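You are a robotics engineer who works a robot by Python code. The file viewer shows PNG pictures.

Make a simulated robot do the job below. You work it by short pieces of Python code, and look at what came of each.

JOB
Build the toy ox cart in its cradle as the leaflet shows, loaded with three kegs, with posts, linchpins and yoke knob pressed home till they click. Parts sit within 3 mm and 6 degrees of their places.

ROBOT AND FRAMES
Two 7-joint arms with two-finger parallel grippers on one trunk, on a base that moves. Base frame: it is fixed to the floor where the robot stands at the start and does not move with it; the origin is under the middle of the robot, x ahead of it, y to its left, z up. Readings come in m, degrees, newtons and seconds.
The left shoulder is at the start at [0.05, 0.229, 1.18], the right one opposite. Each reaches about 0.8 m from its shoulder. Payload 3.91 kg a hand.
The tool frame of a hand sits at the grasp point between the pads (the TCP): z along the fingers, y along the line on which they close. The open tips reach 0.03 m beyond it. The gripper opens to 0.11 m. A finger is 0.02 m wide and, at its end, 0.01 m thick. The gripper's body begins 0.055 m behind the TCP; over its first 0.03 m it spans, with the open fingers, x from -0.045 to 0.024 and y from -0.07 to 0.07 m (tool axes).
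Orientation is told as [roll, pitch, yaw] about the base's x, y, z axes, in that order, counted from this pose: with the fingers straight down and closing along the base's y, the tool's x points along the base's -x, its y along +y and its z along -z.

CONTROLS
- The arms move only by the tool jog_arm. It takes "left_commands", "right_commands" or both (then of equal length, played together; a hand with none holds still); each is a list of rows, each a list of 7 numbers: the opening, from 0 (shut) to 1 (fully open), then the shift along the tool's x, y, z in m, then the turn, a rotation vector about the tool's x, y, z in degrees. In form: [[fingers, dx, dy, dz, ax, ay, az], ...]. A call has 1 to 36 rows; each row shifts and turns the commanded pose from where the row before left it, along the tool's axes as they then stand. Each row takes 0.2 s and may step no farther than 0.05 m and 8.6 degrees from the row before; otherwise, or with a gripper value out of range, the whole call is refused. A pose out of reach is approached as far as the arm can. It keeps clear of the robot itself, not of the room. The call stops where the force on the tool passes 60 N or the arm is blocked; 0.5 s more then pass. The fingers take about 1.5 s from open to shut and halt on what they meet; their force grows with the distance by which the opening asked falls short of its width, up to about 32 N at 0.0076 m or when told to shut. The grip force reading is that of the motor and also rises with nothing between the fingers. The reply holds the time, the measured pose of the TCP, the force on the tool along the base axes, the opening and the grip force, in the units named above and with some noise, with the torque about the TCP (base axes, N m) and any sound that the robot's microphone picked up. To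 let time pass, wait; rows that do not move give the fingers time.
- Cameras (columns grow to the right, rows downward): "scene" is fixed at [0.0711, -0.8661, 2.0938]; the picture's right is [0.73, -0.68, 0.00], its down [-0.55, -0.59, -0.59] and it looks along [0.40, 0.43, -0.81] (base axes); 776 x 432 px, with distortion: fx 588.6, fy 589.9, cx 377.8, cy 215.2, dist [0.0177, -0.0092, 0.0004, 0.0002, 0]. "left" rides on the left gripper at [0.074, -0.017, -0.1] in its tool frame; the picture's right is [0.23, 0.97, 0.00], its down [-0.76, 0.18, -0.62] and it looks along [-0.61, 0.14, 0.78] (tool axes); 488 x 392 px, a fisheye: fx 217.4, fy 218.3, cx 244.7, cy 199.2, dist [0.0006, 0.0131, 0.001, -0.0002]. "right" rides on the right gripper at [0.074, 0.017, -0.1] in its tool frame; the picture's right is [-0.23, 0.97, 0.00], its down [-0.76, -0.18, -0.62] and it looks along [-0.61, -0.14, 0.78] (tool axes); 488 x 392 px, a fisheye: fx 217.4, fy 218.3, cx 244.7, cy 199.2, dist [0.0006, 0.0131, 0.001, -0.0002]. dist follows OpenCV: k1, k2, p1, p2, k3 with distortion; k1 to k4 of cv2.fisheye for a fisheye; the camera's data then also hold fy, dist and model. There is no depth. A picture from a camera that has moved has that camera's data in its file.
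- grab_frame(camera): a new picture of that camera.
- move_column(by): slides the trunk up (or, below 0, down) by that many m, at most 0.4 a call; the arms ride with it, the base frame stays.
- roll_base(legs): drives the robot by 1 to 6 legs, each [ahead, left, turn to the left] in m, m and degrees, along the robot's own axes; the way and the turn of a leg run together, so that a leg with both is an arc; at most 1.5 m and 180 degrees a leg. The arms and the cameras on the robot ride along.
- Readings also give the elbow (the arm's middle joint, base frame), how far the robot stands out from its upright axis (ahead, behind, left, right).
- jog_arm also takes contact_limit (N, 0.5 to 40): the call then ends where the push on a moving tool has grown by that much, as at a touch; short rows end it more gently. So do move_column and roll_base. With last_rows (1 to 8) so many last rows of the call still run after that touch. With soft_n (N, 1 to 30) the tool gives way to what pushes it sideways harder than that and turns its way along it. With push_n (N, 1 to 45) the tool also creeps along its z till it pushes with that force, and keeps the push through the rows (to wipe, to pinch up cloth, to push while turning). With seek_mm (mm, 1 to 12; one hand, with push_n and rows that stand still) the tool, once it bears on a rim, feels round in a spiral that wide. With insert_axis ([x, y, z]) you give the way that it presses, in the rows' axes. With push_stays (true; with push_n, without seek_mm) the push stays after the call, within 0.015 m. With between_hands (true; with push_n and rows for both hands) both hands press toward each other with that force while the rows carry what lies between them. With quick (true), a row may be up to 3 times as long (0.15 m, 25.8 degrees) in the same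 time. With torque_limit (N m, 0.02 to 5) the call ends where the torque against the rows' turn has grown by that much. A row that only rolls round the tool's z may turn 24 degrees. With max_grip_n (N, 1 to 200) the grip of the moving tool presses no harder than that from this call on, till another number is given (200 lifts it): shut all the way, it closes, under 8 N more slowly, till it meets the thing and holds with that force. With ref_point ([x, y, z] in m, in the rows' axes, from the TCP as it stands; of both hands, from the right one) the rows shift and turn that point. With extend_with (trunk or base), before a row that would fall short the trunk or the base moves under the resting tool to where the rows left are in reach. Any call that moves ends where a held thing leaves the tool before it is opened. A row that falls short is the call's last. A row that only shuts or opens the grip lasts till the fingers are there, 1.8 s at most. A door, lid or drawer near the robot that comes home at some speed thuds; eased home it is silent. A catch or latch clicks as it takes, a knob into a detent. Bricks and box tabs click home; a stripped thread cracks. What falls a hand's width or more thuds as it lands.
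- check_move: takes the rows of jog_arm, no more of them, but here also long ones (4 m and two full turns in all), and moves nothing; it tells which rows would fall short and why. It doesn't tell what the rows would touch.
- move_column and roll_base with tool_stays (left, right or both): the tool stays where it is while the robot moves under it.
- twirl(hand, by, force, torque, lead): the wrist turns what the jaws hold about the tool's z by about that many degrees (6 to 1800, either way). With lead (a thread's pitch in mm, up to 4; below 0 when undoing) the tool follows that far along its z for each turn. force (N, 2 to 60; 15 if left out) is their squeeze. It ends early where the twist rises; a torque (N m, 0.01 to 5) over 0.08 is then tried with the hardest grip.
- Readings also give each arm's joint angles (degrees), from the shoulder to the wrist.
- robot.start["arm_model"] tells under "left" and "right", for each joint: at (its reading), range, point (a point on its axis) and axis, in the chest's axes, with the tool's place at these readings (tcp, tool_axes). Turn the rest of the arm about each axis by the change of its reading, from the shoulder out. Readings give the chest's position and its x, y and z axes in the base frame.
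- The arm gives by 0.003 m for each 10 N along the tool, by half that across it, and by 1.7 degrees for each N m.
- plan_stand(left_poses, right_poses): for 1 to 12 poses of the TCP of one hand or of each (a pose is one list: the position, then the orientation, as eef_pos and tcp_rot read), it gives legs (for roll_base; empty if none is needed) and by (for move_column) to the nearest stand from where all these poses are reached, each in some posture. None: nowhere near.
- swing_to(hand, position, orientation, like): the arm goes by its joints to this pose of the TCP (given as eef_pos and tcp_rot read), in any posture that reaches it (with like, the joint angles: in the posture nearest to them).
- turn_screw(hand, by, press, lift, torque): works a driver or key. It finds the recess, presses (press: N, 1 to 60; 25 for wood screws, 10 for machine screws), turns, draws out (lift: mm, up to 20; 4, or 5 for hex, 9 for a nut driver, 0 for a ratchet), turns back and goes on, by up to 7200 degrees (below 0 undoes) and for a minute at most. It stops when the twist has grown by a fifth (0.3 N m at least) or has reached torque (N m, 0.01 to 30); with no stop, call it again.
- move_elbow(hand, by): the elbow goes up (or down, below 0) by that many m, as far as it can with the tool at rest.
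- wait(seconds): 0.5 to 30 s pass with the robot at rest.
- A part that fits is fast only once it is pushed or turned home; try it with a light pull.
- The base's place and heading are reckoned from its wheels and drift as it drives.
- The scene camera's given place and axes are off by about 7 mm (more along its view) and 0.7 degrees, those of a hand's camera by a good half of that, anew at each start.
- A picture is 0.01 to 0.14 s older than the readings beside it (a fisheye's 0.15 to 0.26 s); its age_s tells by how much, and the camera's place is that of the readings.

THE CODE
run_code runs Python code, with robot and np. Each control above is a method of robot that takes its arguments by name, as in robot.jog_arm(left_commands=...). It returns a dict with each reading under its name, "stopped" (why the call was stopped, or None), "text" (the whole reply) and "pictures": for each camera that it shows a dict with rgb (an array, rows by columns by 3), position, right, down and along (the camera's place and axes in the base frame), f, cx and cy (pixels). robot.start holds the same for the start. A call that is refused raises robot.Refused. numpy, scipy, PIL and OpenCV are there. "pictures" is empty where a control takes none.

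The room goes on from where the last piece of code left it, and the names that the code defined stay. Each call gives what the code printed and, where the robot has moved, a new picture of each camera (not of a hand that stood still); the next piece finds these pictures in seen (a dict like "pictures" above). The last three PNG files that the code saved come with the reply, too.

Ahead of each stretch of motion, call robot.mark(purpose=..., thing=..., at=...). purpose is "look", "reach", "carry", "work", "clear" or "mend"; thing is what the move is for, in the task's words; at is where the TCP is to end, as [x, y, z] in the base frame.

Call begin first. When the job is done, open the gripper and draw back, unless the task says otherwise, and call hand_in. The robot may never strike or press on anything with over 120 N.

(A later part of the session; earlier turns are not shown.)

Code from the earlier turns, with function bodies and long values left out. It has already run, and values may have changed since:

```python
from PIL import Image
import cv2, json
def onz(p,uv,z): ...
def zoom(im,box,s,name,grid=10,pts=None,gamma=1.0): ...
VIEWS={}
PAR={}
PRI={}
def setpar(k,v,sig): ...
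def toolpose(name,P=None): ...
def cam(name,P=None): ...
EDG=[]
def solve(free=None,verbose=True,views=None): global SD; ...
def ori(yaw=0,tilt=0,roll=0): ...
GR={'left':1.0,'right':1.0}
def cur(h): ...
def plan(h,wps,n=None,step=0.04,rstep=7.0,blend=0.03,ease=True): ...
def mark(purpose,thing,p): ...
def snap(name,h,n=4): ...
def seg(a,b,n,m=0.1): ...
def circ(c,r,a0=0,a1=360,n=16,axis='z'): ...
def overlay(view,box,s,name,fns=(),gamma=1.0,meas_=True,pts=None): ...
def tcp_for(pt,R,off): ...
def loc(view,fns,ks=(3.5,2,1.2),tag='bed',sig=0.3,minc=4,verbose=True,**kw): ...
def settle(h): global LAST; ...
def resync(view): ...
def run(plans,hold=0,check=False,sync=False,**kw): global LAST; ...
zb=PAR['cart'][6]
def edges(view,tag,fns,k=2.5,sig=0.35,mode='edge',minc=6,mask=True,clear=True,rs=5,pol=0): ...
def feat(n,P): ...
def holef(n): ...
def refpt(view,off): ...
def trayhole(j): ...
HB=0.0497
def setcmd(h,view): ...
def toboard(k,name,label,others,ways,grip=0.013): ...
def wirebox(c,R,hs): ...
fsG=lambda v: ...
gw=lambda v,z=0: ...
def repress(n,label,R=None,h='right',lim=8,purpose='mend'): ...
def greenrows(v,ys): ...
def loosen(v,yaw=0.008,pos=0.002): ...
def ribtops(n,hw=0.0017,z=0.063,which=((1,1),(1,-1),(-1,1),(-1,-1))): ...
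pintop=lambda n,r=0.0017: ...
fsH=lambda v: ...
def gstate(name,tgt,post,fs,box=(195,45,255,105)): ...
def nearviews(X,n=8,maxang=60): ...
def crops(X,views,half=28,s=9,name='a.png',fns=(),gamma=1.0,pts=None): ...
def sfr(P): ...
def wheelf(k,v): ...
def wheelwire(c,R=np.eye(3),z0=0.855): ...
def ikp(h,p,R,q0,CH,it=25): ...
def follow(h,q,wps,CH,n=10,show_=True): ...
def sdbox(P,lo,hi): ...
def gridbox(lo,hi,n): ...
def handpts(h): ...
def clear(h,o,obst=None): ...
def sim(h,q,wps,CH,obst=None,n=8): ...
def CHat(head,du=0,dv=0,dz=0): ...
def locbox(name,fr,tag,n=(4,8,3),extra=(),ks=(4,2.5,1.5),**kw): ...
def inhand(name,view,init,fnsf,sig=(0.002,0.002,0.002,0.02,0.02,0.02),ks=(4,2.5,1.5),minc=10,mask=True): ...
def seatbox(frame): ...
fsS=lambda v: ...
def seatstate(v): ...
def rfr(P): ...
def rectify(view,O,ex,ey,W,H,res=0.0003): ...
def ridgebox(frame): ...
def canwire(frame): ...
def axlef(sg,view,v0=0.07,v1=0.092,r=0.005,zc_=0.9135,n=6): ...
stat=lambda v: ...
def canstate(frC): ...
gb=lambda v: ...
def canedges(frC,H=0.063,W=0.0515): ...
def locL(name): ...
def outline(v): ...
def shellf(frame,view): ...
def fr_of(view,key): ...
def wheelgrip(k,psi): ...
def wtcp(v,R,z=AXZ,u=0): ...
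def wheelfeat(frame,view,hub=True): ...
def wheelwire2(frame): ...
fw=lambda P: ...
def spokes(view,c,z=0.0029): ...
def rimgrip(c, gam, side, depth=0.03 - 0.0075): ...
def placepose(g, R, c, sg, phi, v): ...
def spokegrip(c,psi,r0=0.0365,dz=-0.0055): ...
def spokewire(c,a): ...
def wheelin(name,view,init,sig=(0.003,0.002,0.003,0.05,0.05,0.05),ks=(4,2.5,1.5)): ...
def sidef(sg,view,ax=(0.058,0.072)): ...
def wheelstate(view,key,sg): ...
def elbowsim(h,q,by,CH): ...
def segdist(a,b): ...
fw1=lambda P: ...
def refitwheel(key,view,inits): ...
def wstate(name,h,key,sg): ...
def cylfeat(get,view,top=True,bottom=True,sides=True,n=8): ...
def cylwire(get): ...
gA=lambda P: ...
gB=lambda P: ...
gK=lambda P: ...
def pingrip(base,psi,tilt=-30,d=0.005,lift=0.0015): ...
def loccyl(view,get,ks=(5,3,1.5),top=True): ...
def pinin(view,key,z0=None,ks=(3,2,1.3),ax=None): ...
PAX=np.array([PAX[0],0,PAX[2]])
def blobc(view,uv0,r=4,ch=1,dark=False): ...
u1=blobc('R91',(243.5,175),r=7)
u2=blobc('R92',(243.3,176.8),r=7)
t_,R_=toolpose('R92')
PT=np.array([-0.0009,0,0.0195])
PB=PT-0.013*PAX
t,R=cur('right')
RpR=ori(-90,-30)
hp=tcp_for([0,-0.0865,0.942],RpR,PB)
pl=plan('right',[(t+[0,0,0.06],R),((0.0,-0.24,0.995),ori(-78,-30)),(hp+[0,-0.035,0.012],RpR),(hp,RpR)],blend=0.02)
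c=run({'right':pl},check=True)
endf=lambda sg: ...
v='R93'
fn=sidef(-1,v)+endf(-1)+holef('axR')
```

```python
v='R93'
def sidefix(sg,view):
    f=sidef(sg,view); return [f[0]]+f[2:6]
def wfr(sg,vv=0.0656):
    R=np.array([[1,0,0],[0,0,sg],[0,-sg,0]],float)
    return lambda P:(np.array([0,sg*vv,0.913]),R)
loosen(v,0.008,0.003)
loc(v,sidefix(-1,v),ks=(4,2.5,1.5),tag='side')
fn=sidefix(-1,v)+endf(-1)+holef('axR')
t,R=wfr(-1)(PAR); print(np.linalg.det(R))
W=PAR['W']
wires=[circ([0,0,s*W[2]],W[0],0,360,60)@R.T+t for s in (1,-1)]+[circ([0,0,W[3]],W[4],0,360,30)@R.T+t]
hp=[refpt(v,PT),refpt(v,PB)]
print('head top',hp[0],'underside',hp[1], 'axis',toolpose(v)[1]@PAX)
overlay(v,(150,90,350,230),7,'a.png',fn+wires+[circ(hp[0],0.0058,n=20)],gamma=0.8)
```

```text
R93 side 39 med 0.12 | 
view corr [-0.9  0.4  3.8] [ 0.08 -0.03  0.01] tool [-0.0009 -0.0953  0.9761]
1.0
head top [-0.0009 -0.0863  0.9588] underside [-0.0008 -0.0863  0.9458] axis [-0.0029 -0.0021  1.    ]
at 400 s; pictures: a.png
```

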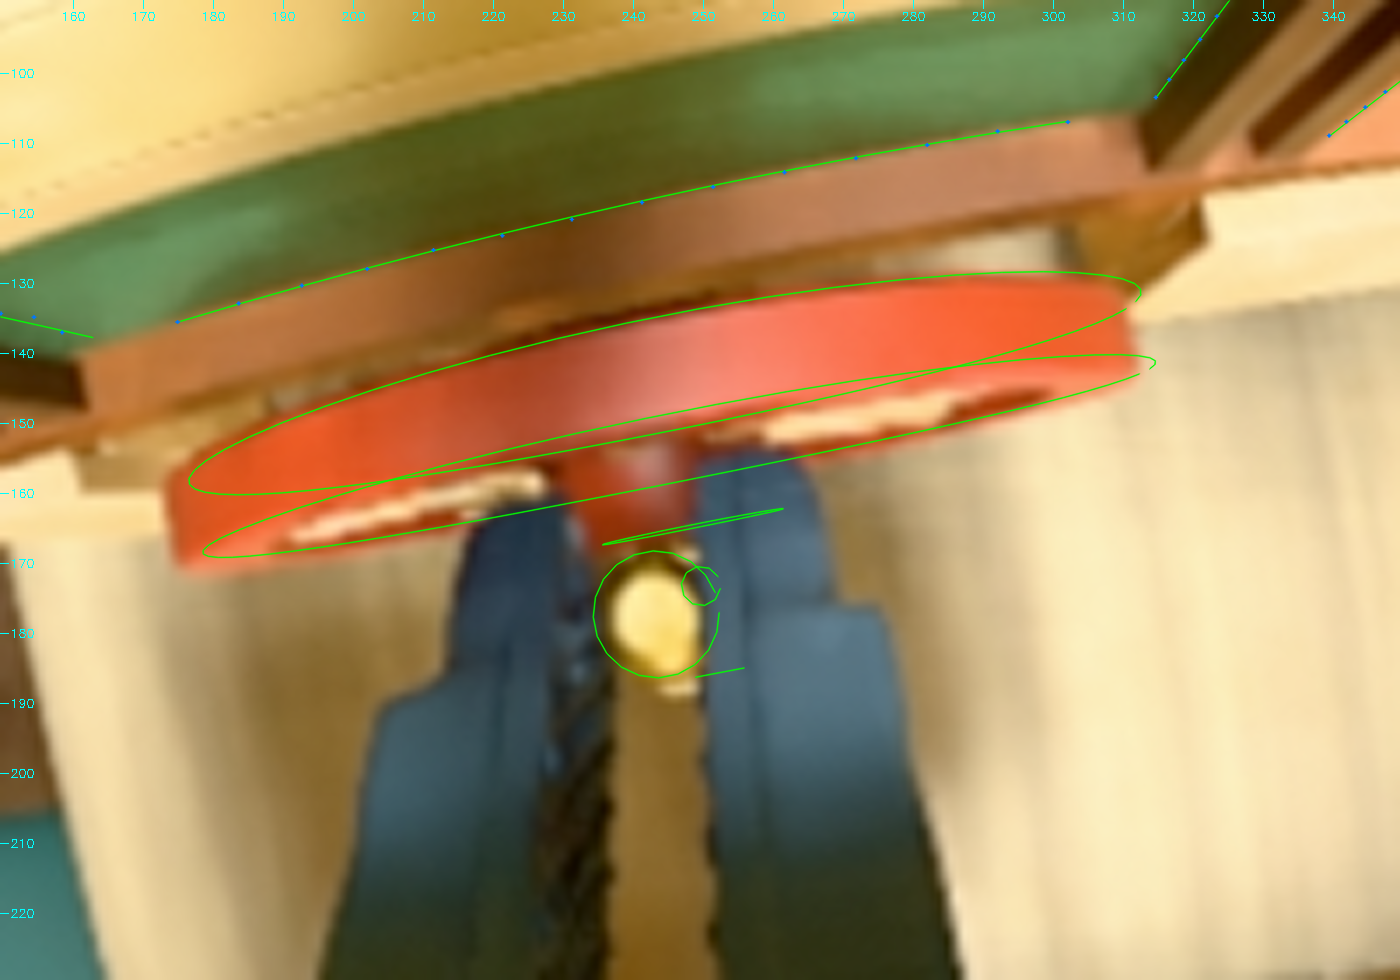

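```python
v='R93'
EDG[:]=[e for e in EDG if e[0]!=v]; PAR['view_'+v]=np.zeros(6)
print(HB, [k for k in PAR if not k.startswith('view_')])
def postw(su,sv):
    c=np.array([su*0.0678,sv*0.0409,zb]); out=[]
    for a in (-1,1):
        for b in (-1,1): out.append(seg(c+[a*0.009,b*0.009,0],c+[a*0.009,b*0.009,0.06],6,0))
    out.append(np.array([c+[a*0.009,b*0.009,0] for a,b in [(-1,-1),(1,-1),(1,1),(-1,1),(-1,-1)]]))
    return out
a=overlay(v,(90,110,190,180),8,None,postw(-1,-1),gamma=0.6,meas_=False)
b=overlay(v,(300,65,400,135),8,None,postw(1,-1),gamma=0.6,meas_=False)
a0=overlay(v,(90,110,190,180),8,None,[],gamma=0.6,meas_=False)
b0=overlay(v,(300,65,400,135),8,None,[],gamma=0.6,meas_=False)
Image.fromarray(np.vstack([np.hstack([a,b]),np.hstack([a0,b0])])).save('a.png')
```

```text
0.0497 ['ep0', 'ep1', 'mnt_scene', 'mnt_left', 'mnt_right', 'cart', 'pt_yokehole', 'pt_knob', 'pt_pin1', 'pt_pin2', 'pt_trayNL', 'pt_wheel2', 'pt_wheel1', 'ztray', 'bdim', 'bd_r1', 'bd_r2', 'bd_g1', 'bd_g2', 'kdim', 'kgA', 'kgB', 'kgC', 'bedim', 'fing', 'kz', 'kgH', 'kfoot', 'sq', 'kgH2', 'h3', 'pdim', 'po0', 'po1', 'po2', 'po3', 'tray', 'hp', 'rad', 'hb', 'ep2', 'seat', 'sdim', 'wh1', 'wh2', 'wdim', 'h_seat', 'ridge', 'rdim', 'h_can', 'h_can2', 'shell', 'ce', 'W', 'w2', 'h_w2', 'w1', 'h_w1', 'pinA', 'pinB', 'pind', 'knob', 'knd', 'h_pin', 'axend']
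at 400 s; pictures: a.png
```

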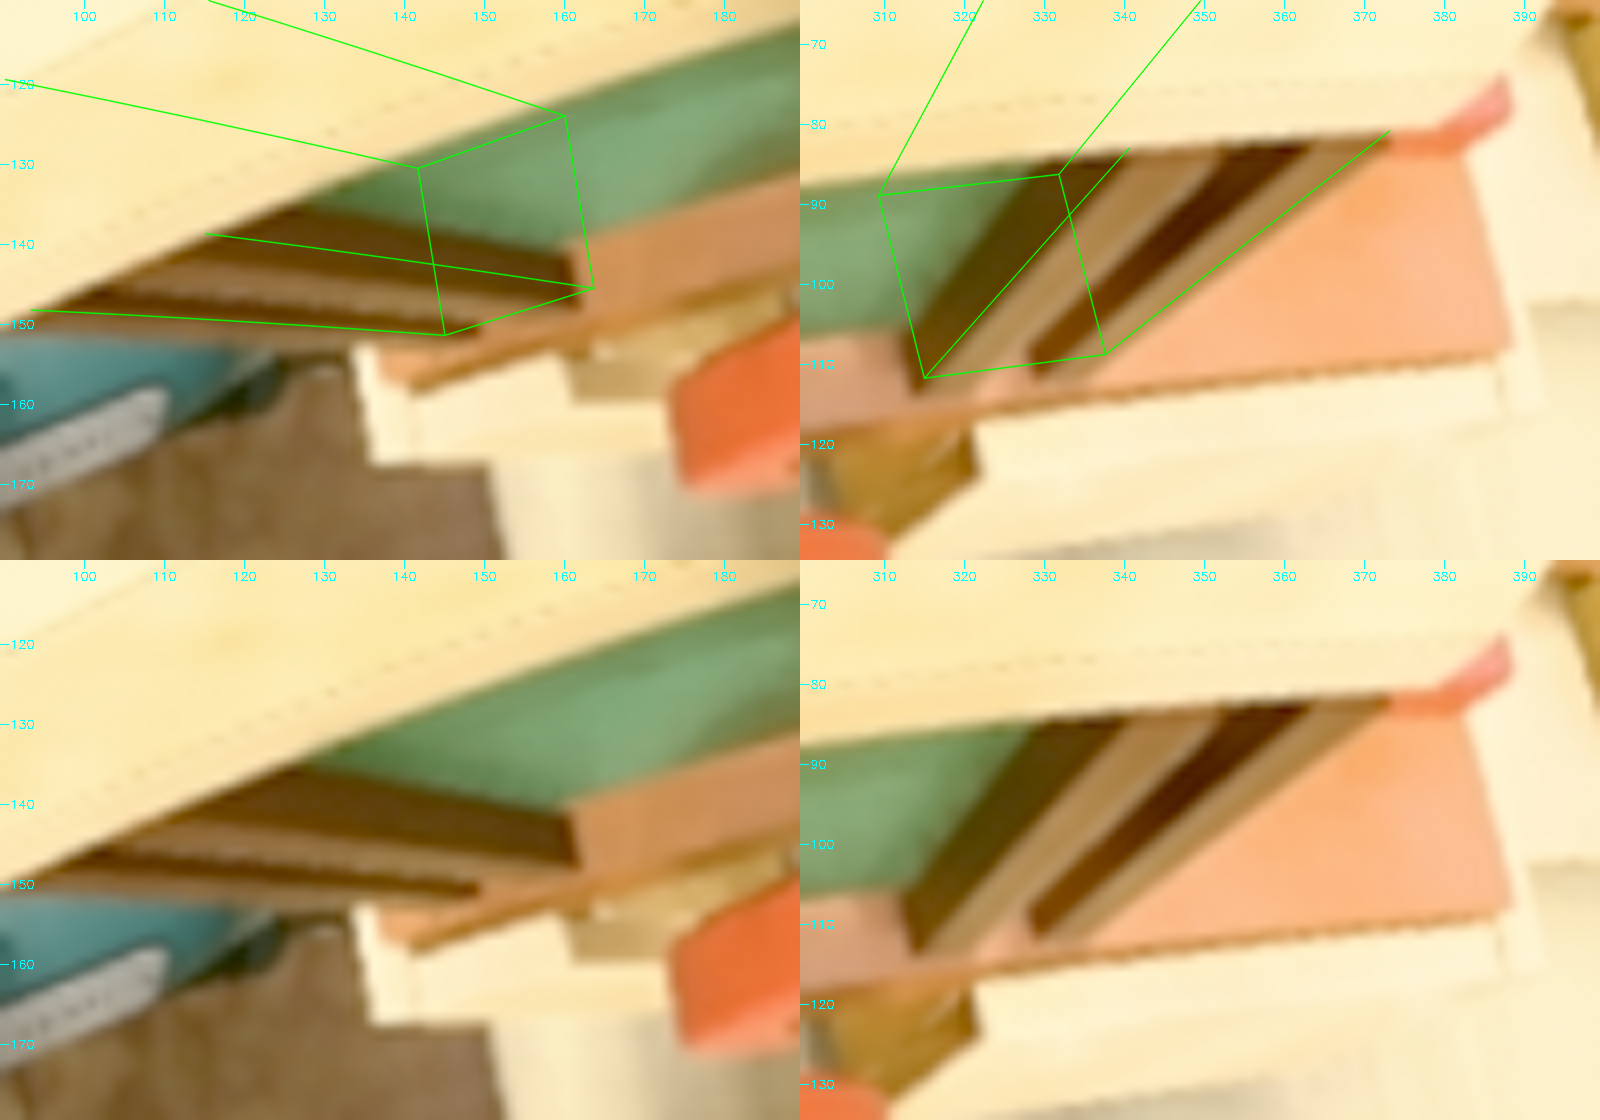

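```python
v='R93'
def sidefix(sg,view):
    S=lambda a,b,n:(lambda P:seg(np.array(a)*[1,sg,1]+[0,0,zb],np.array(b)*[1,sg,1]+[0,0,zb],n,0))
    out=[S([-0.05,0.0434,0],[0.05,0.0434,0],14)]
    for su in (1,-1):
        out+=[S([su*0.0588,0.0445,0],[su*0.0588,0.0488,0],4),S([su*0.0588,0.0499,0.005],[su*0.0588,0.0499,0.04],7),S([su*0.0588,0.0434,0.005],[su*0.0588,0.0434,0.035],7)]
    return out
PAR['view_'+v]=np.array([0.00145,0.00135,0,0,0,0])
loc(v,sidefix(-1,v),ks=(1.5,1.2,1.0),tag='side',mask=False)
fn=sidefix(-1,v)+endf(-1)+holef('axR')
t,R=wfr(-1)(PAR)
wires=[circ([0,0,s*W[2]],W[0],0,360,60)@R.T+t for s in (1,-1)]+[circ([0,0,W[3]],W[4],0,360,30)@R.T+t]
hp=[refpt(v,PT),refpt(v,PB)]
print('head top',hp[0],'underside',hp[1], 'axis',toolpose(v)[1]@PAX)
overlay(v,(150,90,350,230),7,'a.png',fn+wires+[circ(hp[0],0.0058,n=20)],gamma=0.8)
```

```text
R93 side 50 med 0.38 | 
view corr [ 1.4  2.  -0.9] [-0.16 -0.04  0.02] tool [ 0.0015 -0.0937  0.9714]
head top [ 0.0015 -0.0848  0.9541] underside [ 0.0016 -0.0848  0.9411] axis [-0.0032  0.0022  1.    ]
at 400 s; pictures: a.png
```

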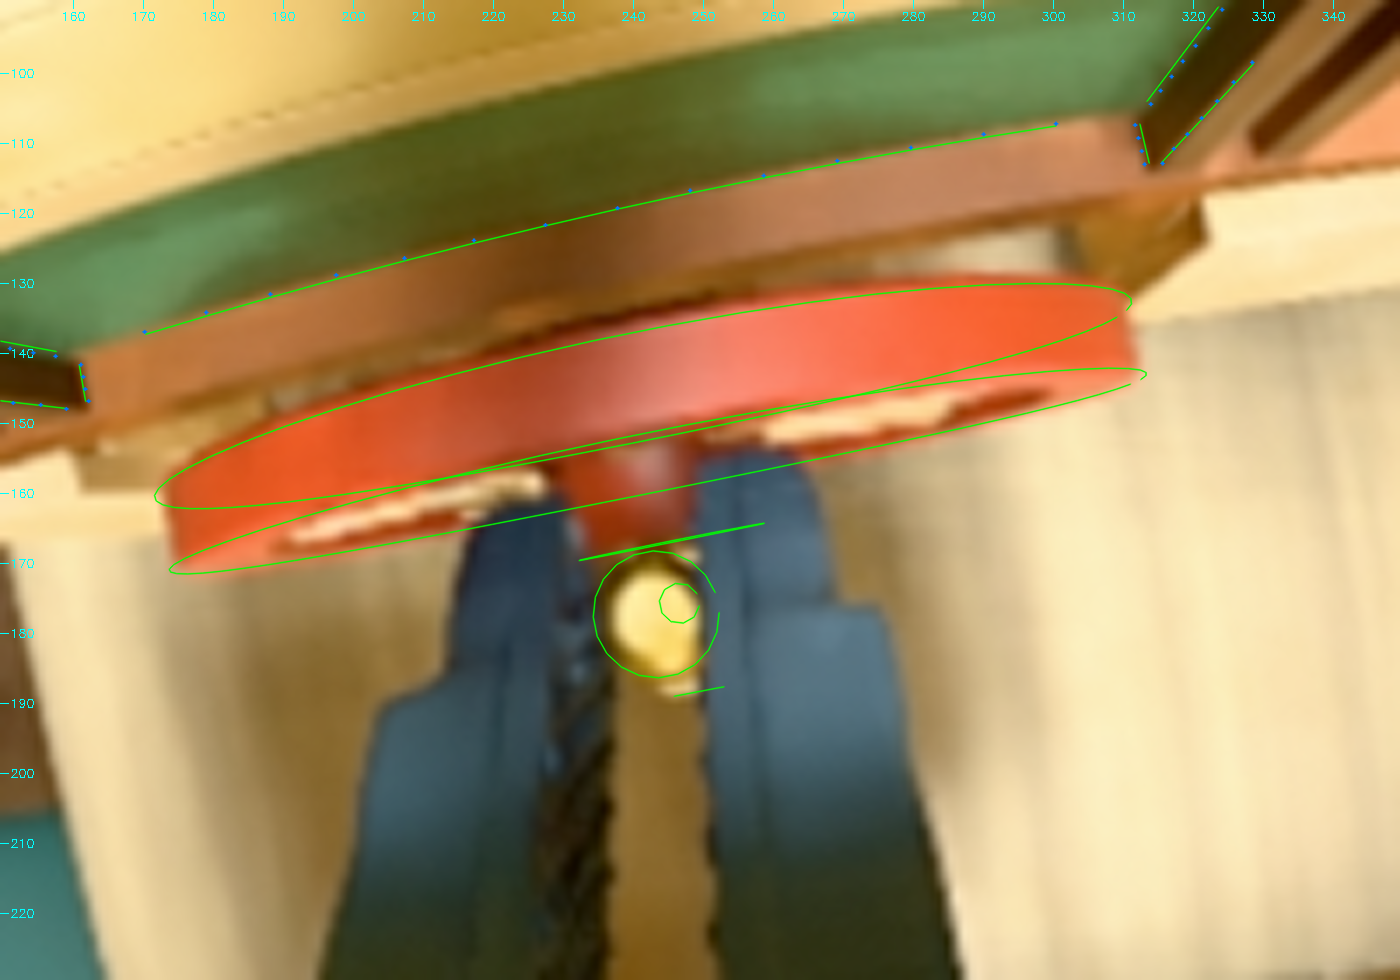

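```python
h='right'
resync('R93')
t,R=cur(h); print(np.round(t,4))
mark('carry','linchpin',tcp_for([0,-0.0854,0.9185],R,PB))
tgt=tcp_for([0,-0.0855,0.9345],R,PB)
print(np.round((tgt-t)*1000,1))
pl=[(t+(tgt-t)*np.array([min(1,2*s),min(1,2*s),s]),R,GR[h]) for s in (0.2,0.4,0.6,0.8,1.0)]
r=run({h:pl},hold=4,contact_limit=2)
snap('R94',h); v='R94'
PAR['view_'+v]=PAR['view_R93'].copy(); loosen(v,0.008,0.003)
loc(v,sidefix(-1,v),ks=(2.5,1.5,1.0),tag='side',mask=False)
fn=sidefix(-1,v)+endf(-1)+holef('axR')
hp=[refpt(v,PT),refpt(v,PB)]
print('head top',hp[0],'underside',hp[1], 'axis',toolpose(v)[1]@PAX, blobc(v,(243.3,177.5),r=8))
overlay(v,(150,90,350,230),7,'a.png',fn+wires+[circ(hp[0],0.0058,n=20)],gamma=0.8)
```

```text
[ 0.0015 -0.0937  0.9714]
[-1.5 -0.7 -6.6]
right t=401.6 pos [-0.0010 -0.0988 0.9669] meas-cmd [-1.0 -4.4 2.1] [0.20 -0.17 -0.05] F [-0.1 0.1 -0.2] T [0.01 0.02 -0.03] w 0.0107 gf 32.3 q [88 71 -100 133 -94 52 -9]
R94 side 50 med 0.38 | 
view corr [ 1.1  1.3 -2. ] [-0.18 -0.05  0.02] tool [ 0.0006 -0.0967  0.9649]
head top [ 0.0006 -0.0877  0.9476] underside [ 0.0007 -0.0877  0.9346] axis [-0.0034  0.0015  1.    ] [243.4925 178.5121]
at 402 s; pictures: scene, right, a.png
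```

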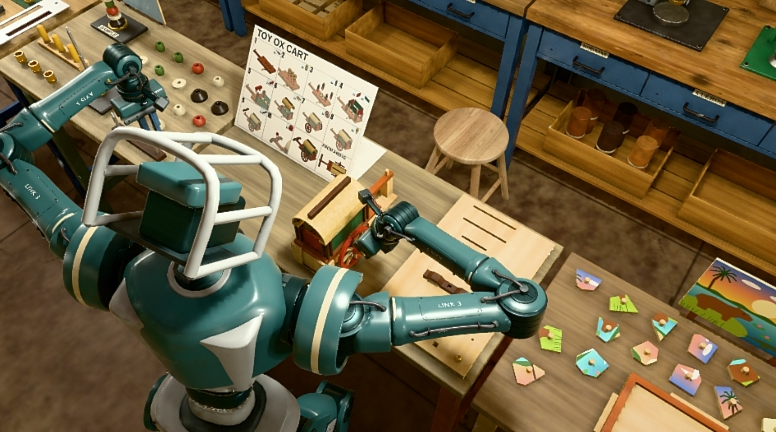

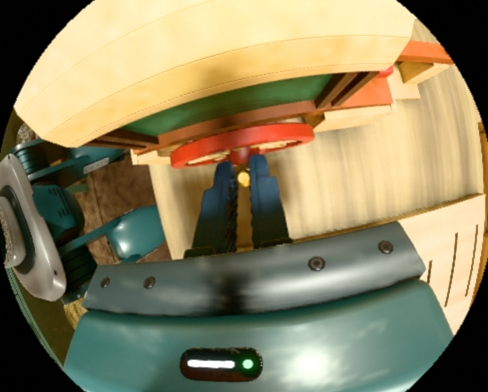

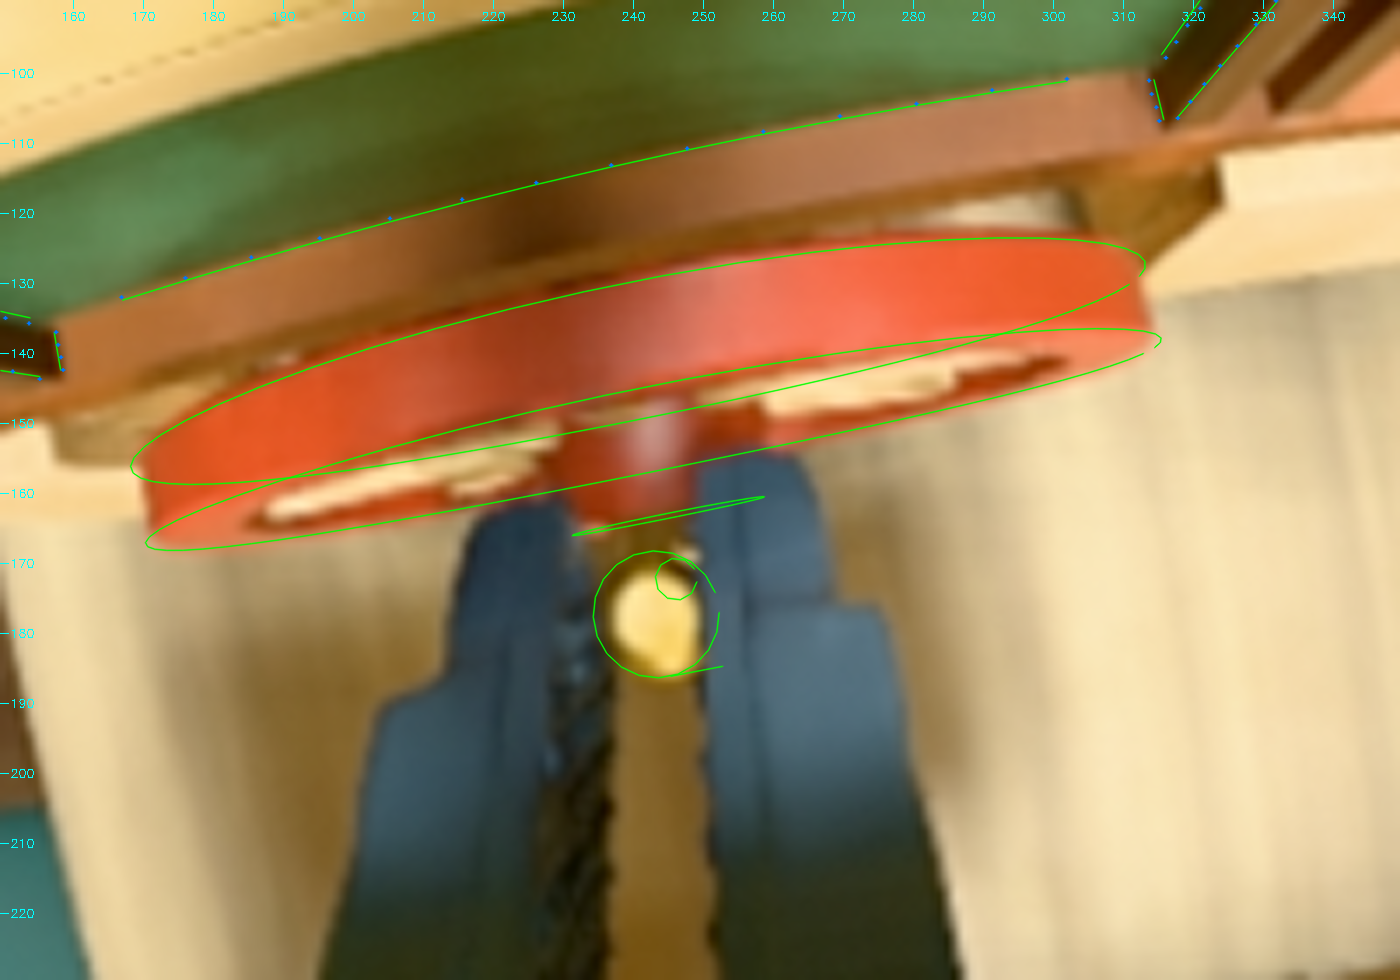

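```python
h='right'
resync('R94')
t,R=cur(h)
d=np.array([-0.0006,0.0019,0])
r=run({h:[(t+d*s,R,GR[h]) for s in (0.5,1.0)]},hold=4,contact_limit=2)
def lookpin(name,prev,sg=-1,box=(180,120,310,215),s=9):
    snap(name,'right'); v=name
    PAR['view_'+v]=PAR['view_'+prev].copy(); loosen(v,0.008,0.003)
    loc(v,sidefix(sg,v),ks=(2.5,1.5,1.0),tag='side',mask=False)
    fn=sidefix(sg,v)+endf(sg)+holef('axR' if sg<0 else 'axL')
    hp=[refpt(v,PT),refpt(v,PB)]
    print('head top',hp[0],'underside',hp[1], 'axis',toolpose(v)[1]@PAX, blobc(v,(243.3,177.5),r=8))
    t,R=wfr(sg)(PAR)
    wires=[circ([0,0,s_*W[2]],W[0],0,360,60)@R.T+t for s_ in (1,-1)]+[circ([0,0,W[3]],W[4],0,360,30)@R.T+t]
    overlay(v,box,s,'a.png',fn+wires+[circ(hp[0],0.0058,n=20)],gamma=0.8)
lookpin('R95','R94')
```

```text
right t=403.4 pos [-0.0013 -0.0970 0.9659] meas-cmd [-1.3 -2.3 1.0] [0.20 -0.17 -0.05] F [0.1 -0.1 -0.2] T [0.00 0.02 0.02] w 0.0107 gf 31.8 q [88 71 -100 133 -94 52 -8]
R95 side 48 med 0.35 | 
view corr [ 0.7  1.8 -1.9] [-0.12 -0.03 -0.08] tool [-0.0002 -0.0944  0.9636]
head top [-0.0001 -0.0853  0.9463] underside [-0.0001 -0.0853  0.9333] axis [-0.0029  0.0007  1.    ] [243.4923 178.486 ]
at 403 s; pictures: scene, a.png
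```

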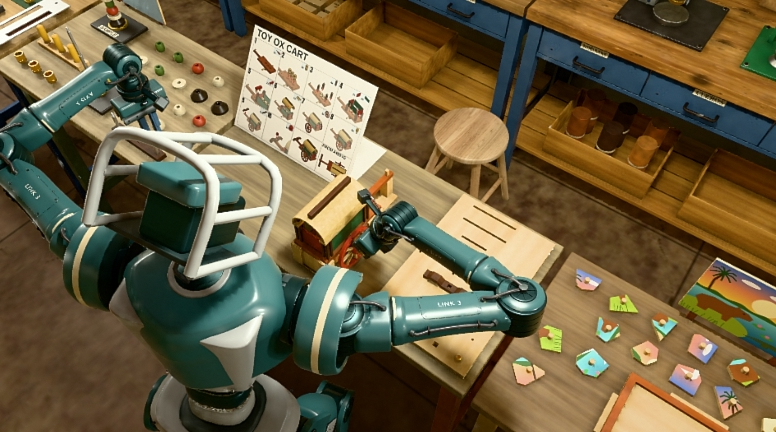

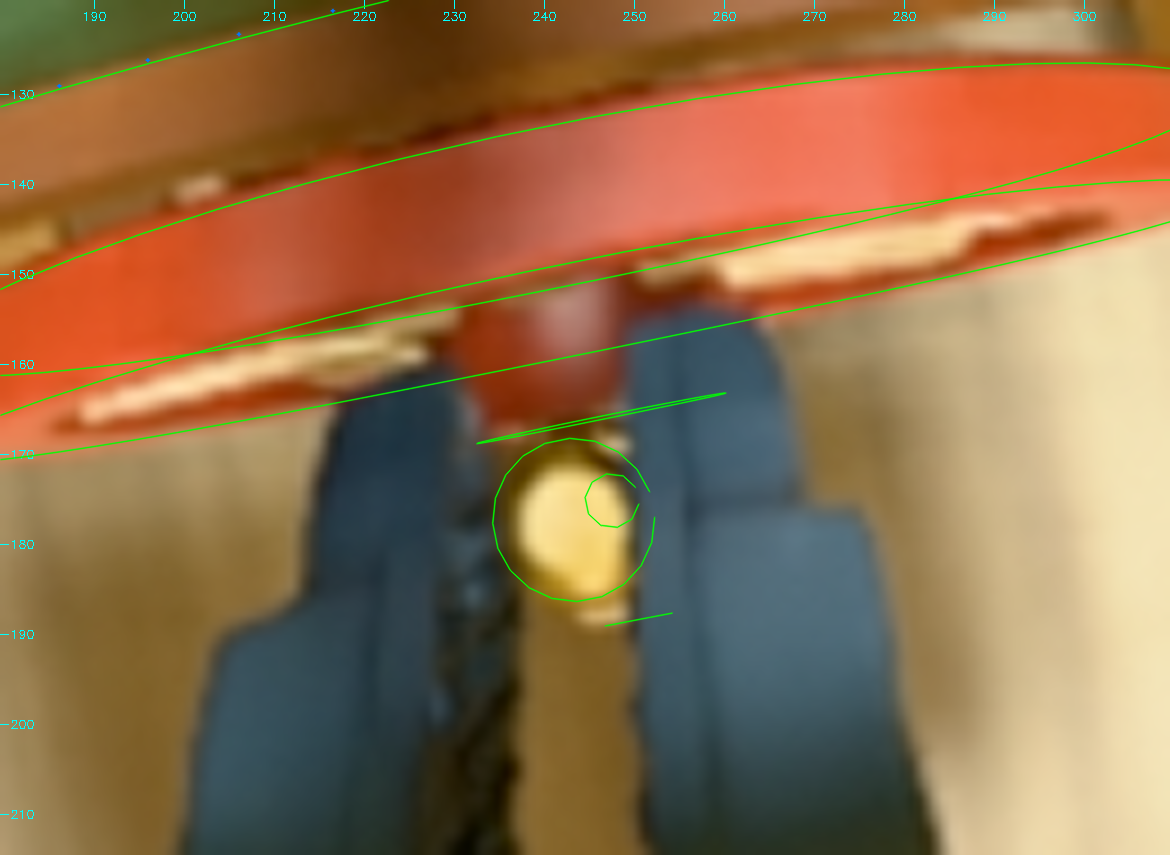

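```python
h='right'
resync('R95')
t,R=cur(h)
mark('work','linchpin',tcp_for([0,-0.0854,0.9185],R,PB))
zs=np.cumsum([0.0009]*15)
r=run({h:[(t-[0,0,z],R,GR[h]) for z in zs]},hold=2,contact_limit=2)
if r['stopped']: settle(h)
lookpin('R96','R95')
```

```text
right t=405.7 pos [-0.0031 -0.0979 0.9613] meas-cmd [-2.9 -3.5 11.2] [0.30 -0.09 -0.00] F [0.8 0.3 0.5] T [-0.00 -0.01 -0.01] w 0.0107 gf 32.1 q [87 71 -100 133 -95 51 -8]
   ["stopped in row 9 (right hand): the force on the tool changed by as much as was asked; the commanded pose now lies on the row's line, as far along as the tool got"]
right t=406.2 pos [-0.0030 -0.0980 0.9614] meas-cmd [0.1 -0.1 0.1] [0.20 -0.09 -0.00] F [-0.4 0.4 0.8] T [0.03 0.02 0.03] w 0.0107 gf 31.9 q [87 71 -100 133 -95 51 -8]
R96 side 46 med 0.41 | 
view corr [ 1.   0.9 -2.5] [-0.05  0.01 -0.25] tool [-0.0012 -0.0951  0.958 ]
head top [-0.0011 -0.0861  0.9407] underside [-0.0011 -0.0861  0.9277] axis [-0.0012 -0.0011  1.    ] [243.412  178.6226]
at 406 s; pictures: scene, right, a.png
```

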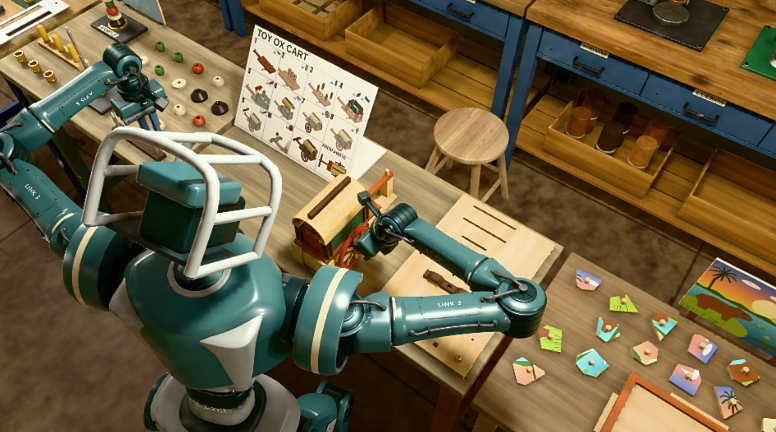

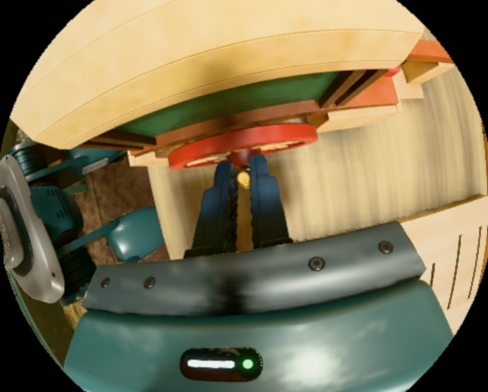

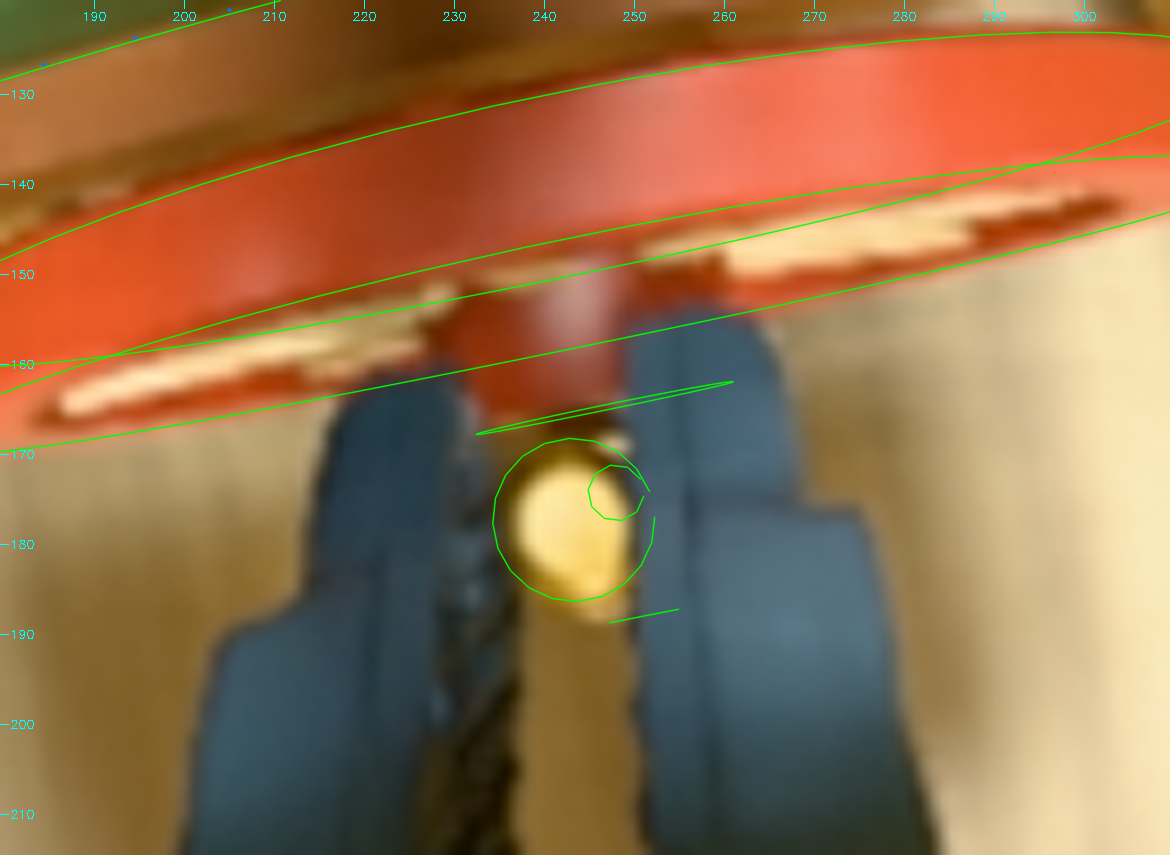

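```python
h='right'
resync('R96')
t,R=cur(h)
d=np.array([0.0013,0.0007,0.0002])
r=run({h:[(t+d*s,R,GR[h]) for s in (0.35,0.7,1.0)]},hold=4,contact_limit=2.5)
if r['stopped']: settle(h)
lookpin('R97','R96')
```

```text
right t=407.8 pos [-0.0009 -0.0972 0.9603] meas-cmd [-1.1 -2.8 2.1] [0.20 -0.17 -0.05] F [-0.2 0.1 -0.1] T [-0.00 -0.01 0.03] w 0.0107 gf 31.9 q [87 70 -100 132 -95 52 -8]
R97 side 46 med 0.37 | 
view corr [ 0.7  1.9 -2.1] [-0.04  0.01 -0.31] tool [ 0.0001 -0.0946  0.9581]
head top [ 0.0002 -0.0856  0.9408] underside [ 0.0002 -0.0855  0.9278] axis [-0.0026 -0.0007  1.    ] [243.4301 178.5296]
at 408 s; pictures: scene, a.png
```

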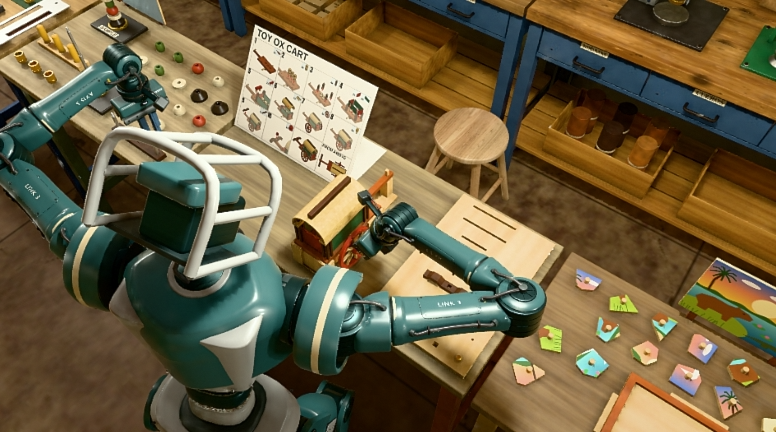

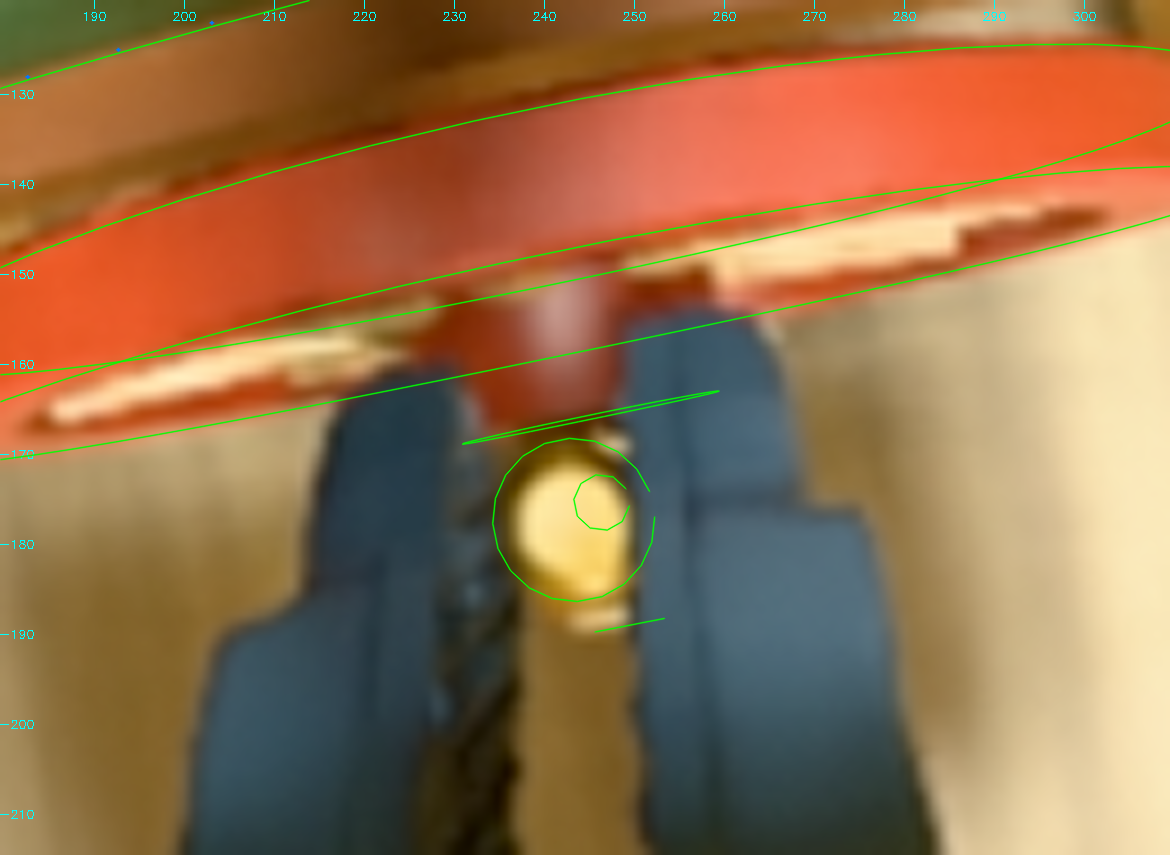

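```python
h='right'
resync('R97')
t,R=cur(h)
zs=np.cumsum([0.0008]*15)
r=run({h:[(t+np.array([0.0005,0.0005,0])*min(1,z/0.003)-[0,0,z],R,GR[h]) for z in zs]},hold=2,contact_limit=2.5)
if r['stopped']: settle(h)
lookpin('R98','R97')
```

```text
right t=409.0 pos [-0.0023 -0.0952 0.9602] meas-cmd [-2.9 -1.1 14.1] [0.20 -0.09 -0.00] F [-0.5 -0.2 -0.2] T [-0.02 0.01 0.02] w 0.0107 gf 32.1 q [87 70 -100 132 -95 51 -8]
   ["stopped in row 3 (right hand): the force on the tool changed by as much as was asked; the commanded pose now lies on the row's line, as far along as the tool got"]
right t=409.6 pos [-0.0022 -0.0951 0.9602] meas-cmd [0.1 0.1 0.0] [0.20 -0.09 -0.00] F [-0.9 -0.6 0.2] T [-0.02 0.10 -0.01] w 0.0107 gf 31.7 q [87 70 -100 132 -95 52 -8]
R98 side 49 med 0.42 | 
view corr [ 1.4  0.5 -1.5] [-0.21 -0.05 -0.19] tool [-0.0001 -0.0943  0.9582]
head top [-0.     -0.0853  0.9408] underside [-0.     -0.0854  0.9278] axis [-0.0015  0.0035  1.    ] [243.4558 178.6539]
at 410 s; pictures: scene, a.png
```

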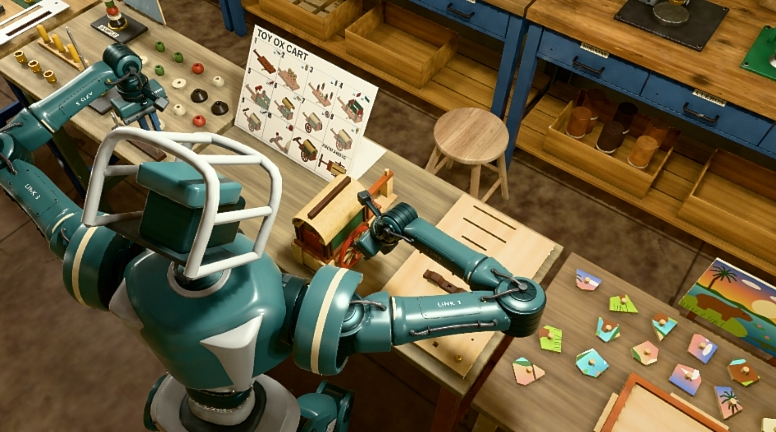

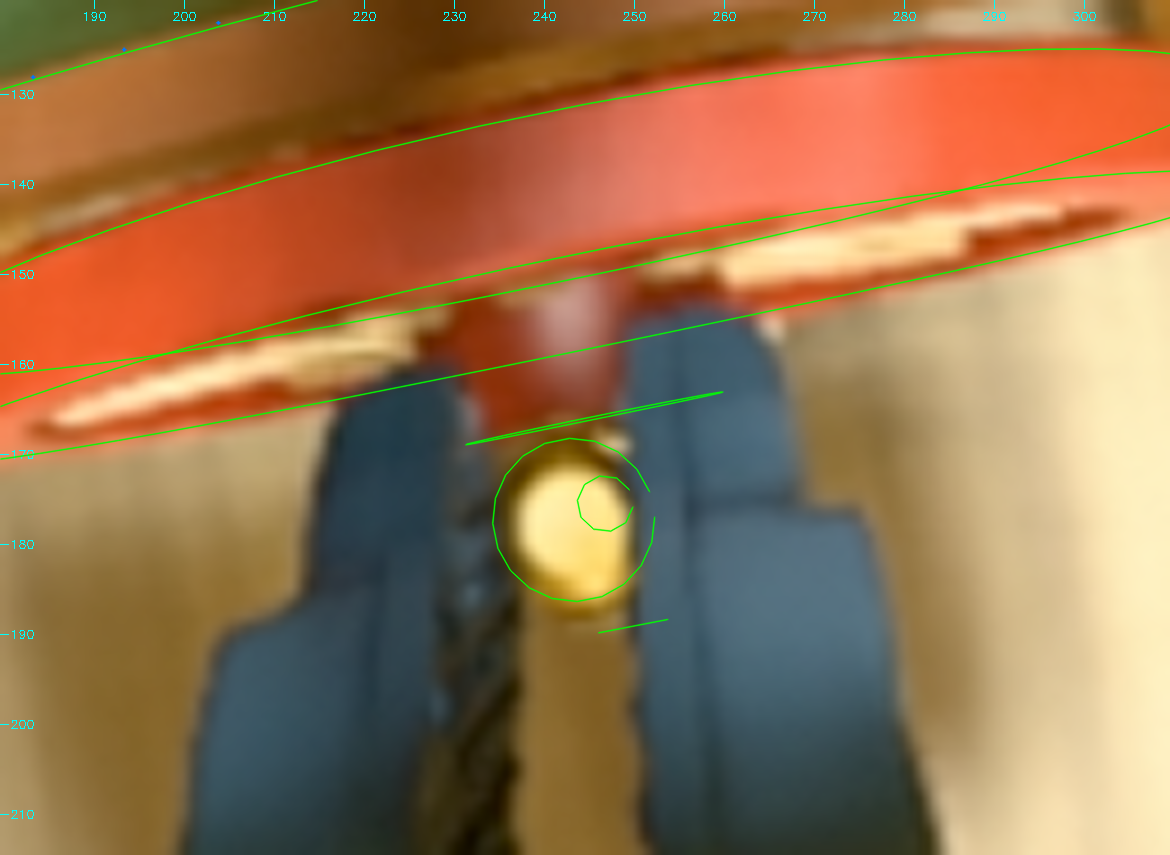

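```python
h='right'
t,R=cur(h); print(t)
zs=np.cumsum([0.0008]*16)
r=run({h:[(t+np.array([0.0,-0.0003,0])*min(1,z/0.002)-[0,0,z],R,GR[h]) for z in zs]},hold=2,contact_limit=3.5)
if r['stopped']: settle(h)
lookpin('R99','R98')
```

```text
[-0.0023 -0.0952  0.9602]
right t=410.8 pos [-0.0007 -0.0960 0.9590] meas-cmd [1.6 -0.6 11.6] [0.40 -0.09 -0.00] F [-1.1 0.3 -0.4] T [0.01 0.05 -0.01] w 0.0107 gf 32.3 q [87 70 -100 132 -95 51 -8]
   ["stopped in row 4 (right hand): the force on the tool changed by as much as was asked; the commanded pose now lies on the row's line, as far along as the tool got"]
right t=411.3 pos [-0.0006 -0.0961 0.9590] meas-cmd [0.1 -0.1 0.0] [0.50 0.00 0.05] F [-1.1 0.6 -0.7] T [0.09 0.08 0.02] w 0.0107 gf 32.5 q [87 70 -100 132 -95 51 -8]
R99 side 49 med 0.44 | 
view corr [ 0.1  0.9 -2. ] [-0.19 -0.04 -0.4 ] tool [-0.0004 -0.0944  0.9562]
head top [-0.0003 -0.0854  0.9389] underside [-0.0003 -0.0853  0.9259] axis [-0.0014 -0.0018  1.    ] [243.4945 178.6394]
at 411 s; pictures: scene, a.png
```

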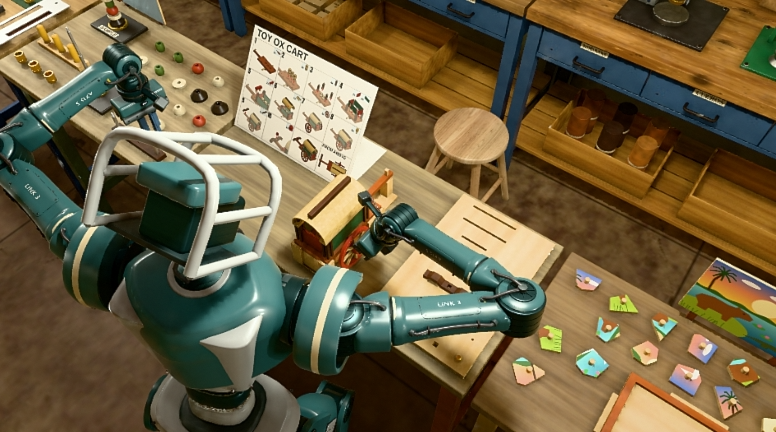

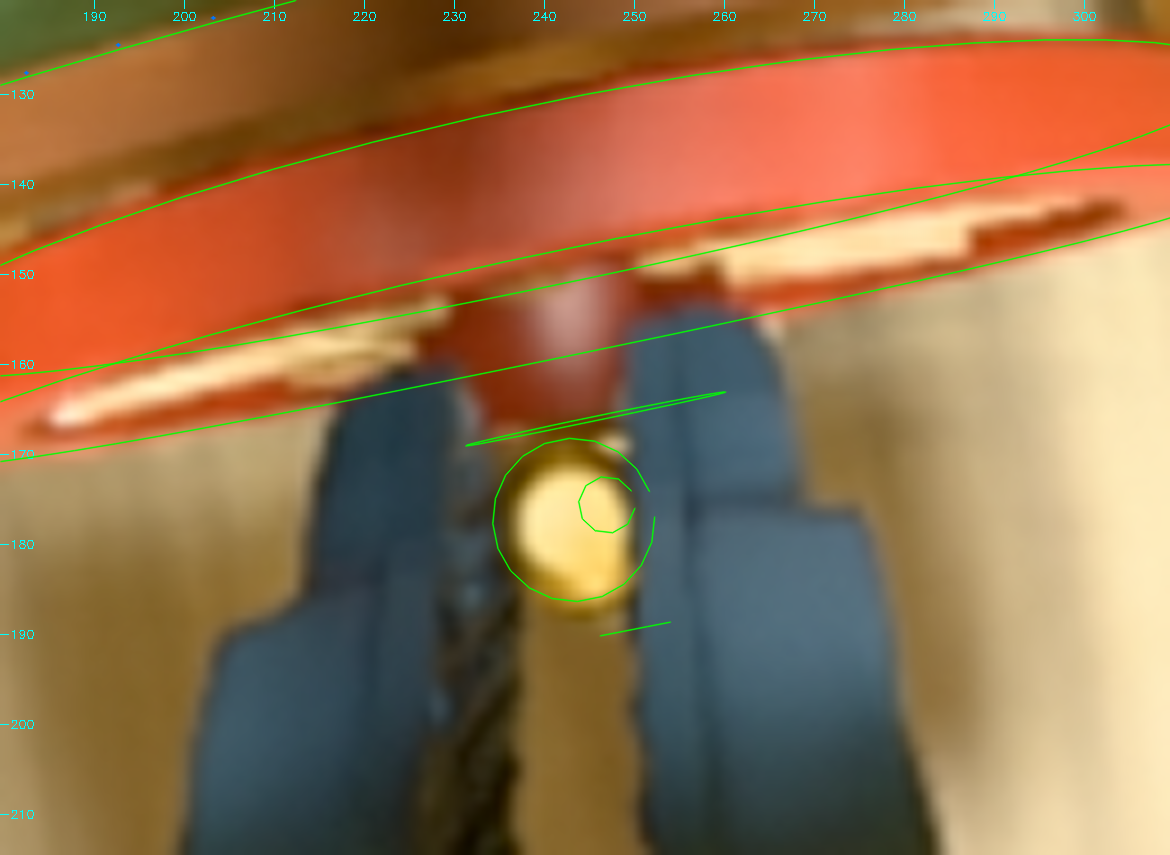

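```python
h='right'
t,R=cur(h); print(t)
zs=np.cumsum([0.0008]*14)
r=run({h:[(t+np.array([-0.0004,0.0001,0])*min(1,z/0.0015)-[0,0,z],R,GR[h]) for z in zs]},hold=2,contact_limit=5)
if r['stopped']: settle(h)
lookpin('R100','R99',box=(150,90,350,230),s=6)
```

```text
[-0.0007 -0.096   0.959 ]
right t=413.8 pos [-0.0012 -0.0967 0.9546] meas-cmd [-0.1 -0.7 6.8] [0.90 -0.09 0.10] F [-1.9 1.8 -0.6] T [0.11 0.03 0.00] w 0.0107 gf 31.4 q [86 71 -100 132 -96 50 -9]
   ["stopped in row 10 (right hand): the force on the tool changed by as much as was asked; the commanded pose now lies on the row's line, as far along as the tool got"]
right t=414.3 pos [-0.0010 -0.0965 0.9547] meas-cmd [0.2 0.2 0.1] [-0.60 0.34 0.00] F [-1.5 2.3 0.4] T [0.08 0.09 0.02] w 0.0107 gf 31.6 q [86 70 -100 132 -95 51 -9]
R100 side 48 med 0.40 | 
view corr [-0.1  1.1 -0.8] [-0.16 -0.06 -0.22] tool [ 0.0001 -0.0947  0.9531]
head top [ 0.0001 -0.0857  0.9358] underside [ 0.     -0.0857  0.9228] axis [0.0033 0.     1.    ] [243.3961 178.5952]
at 414 s; pictures: scene, right, a.png
```

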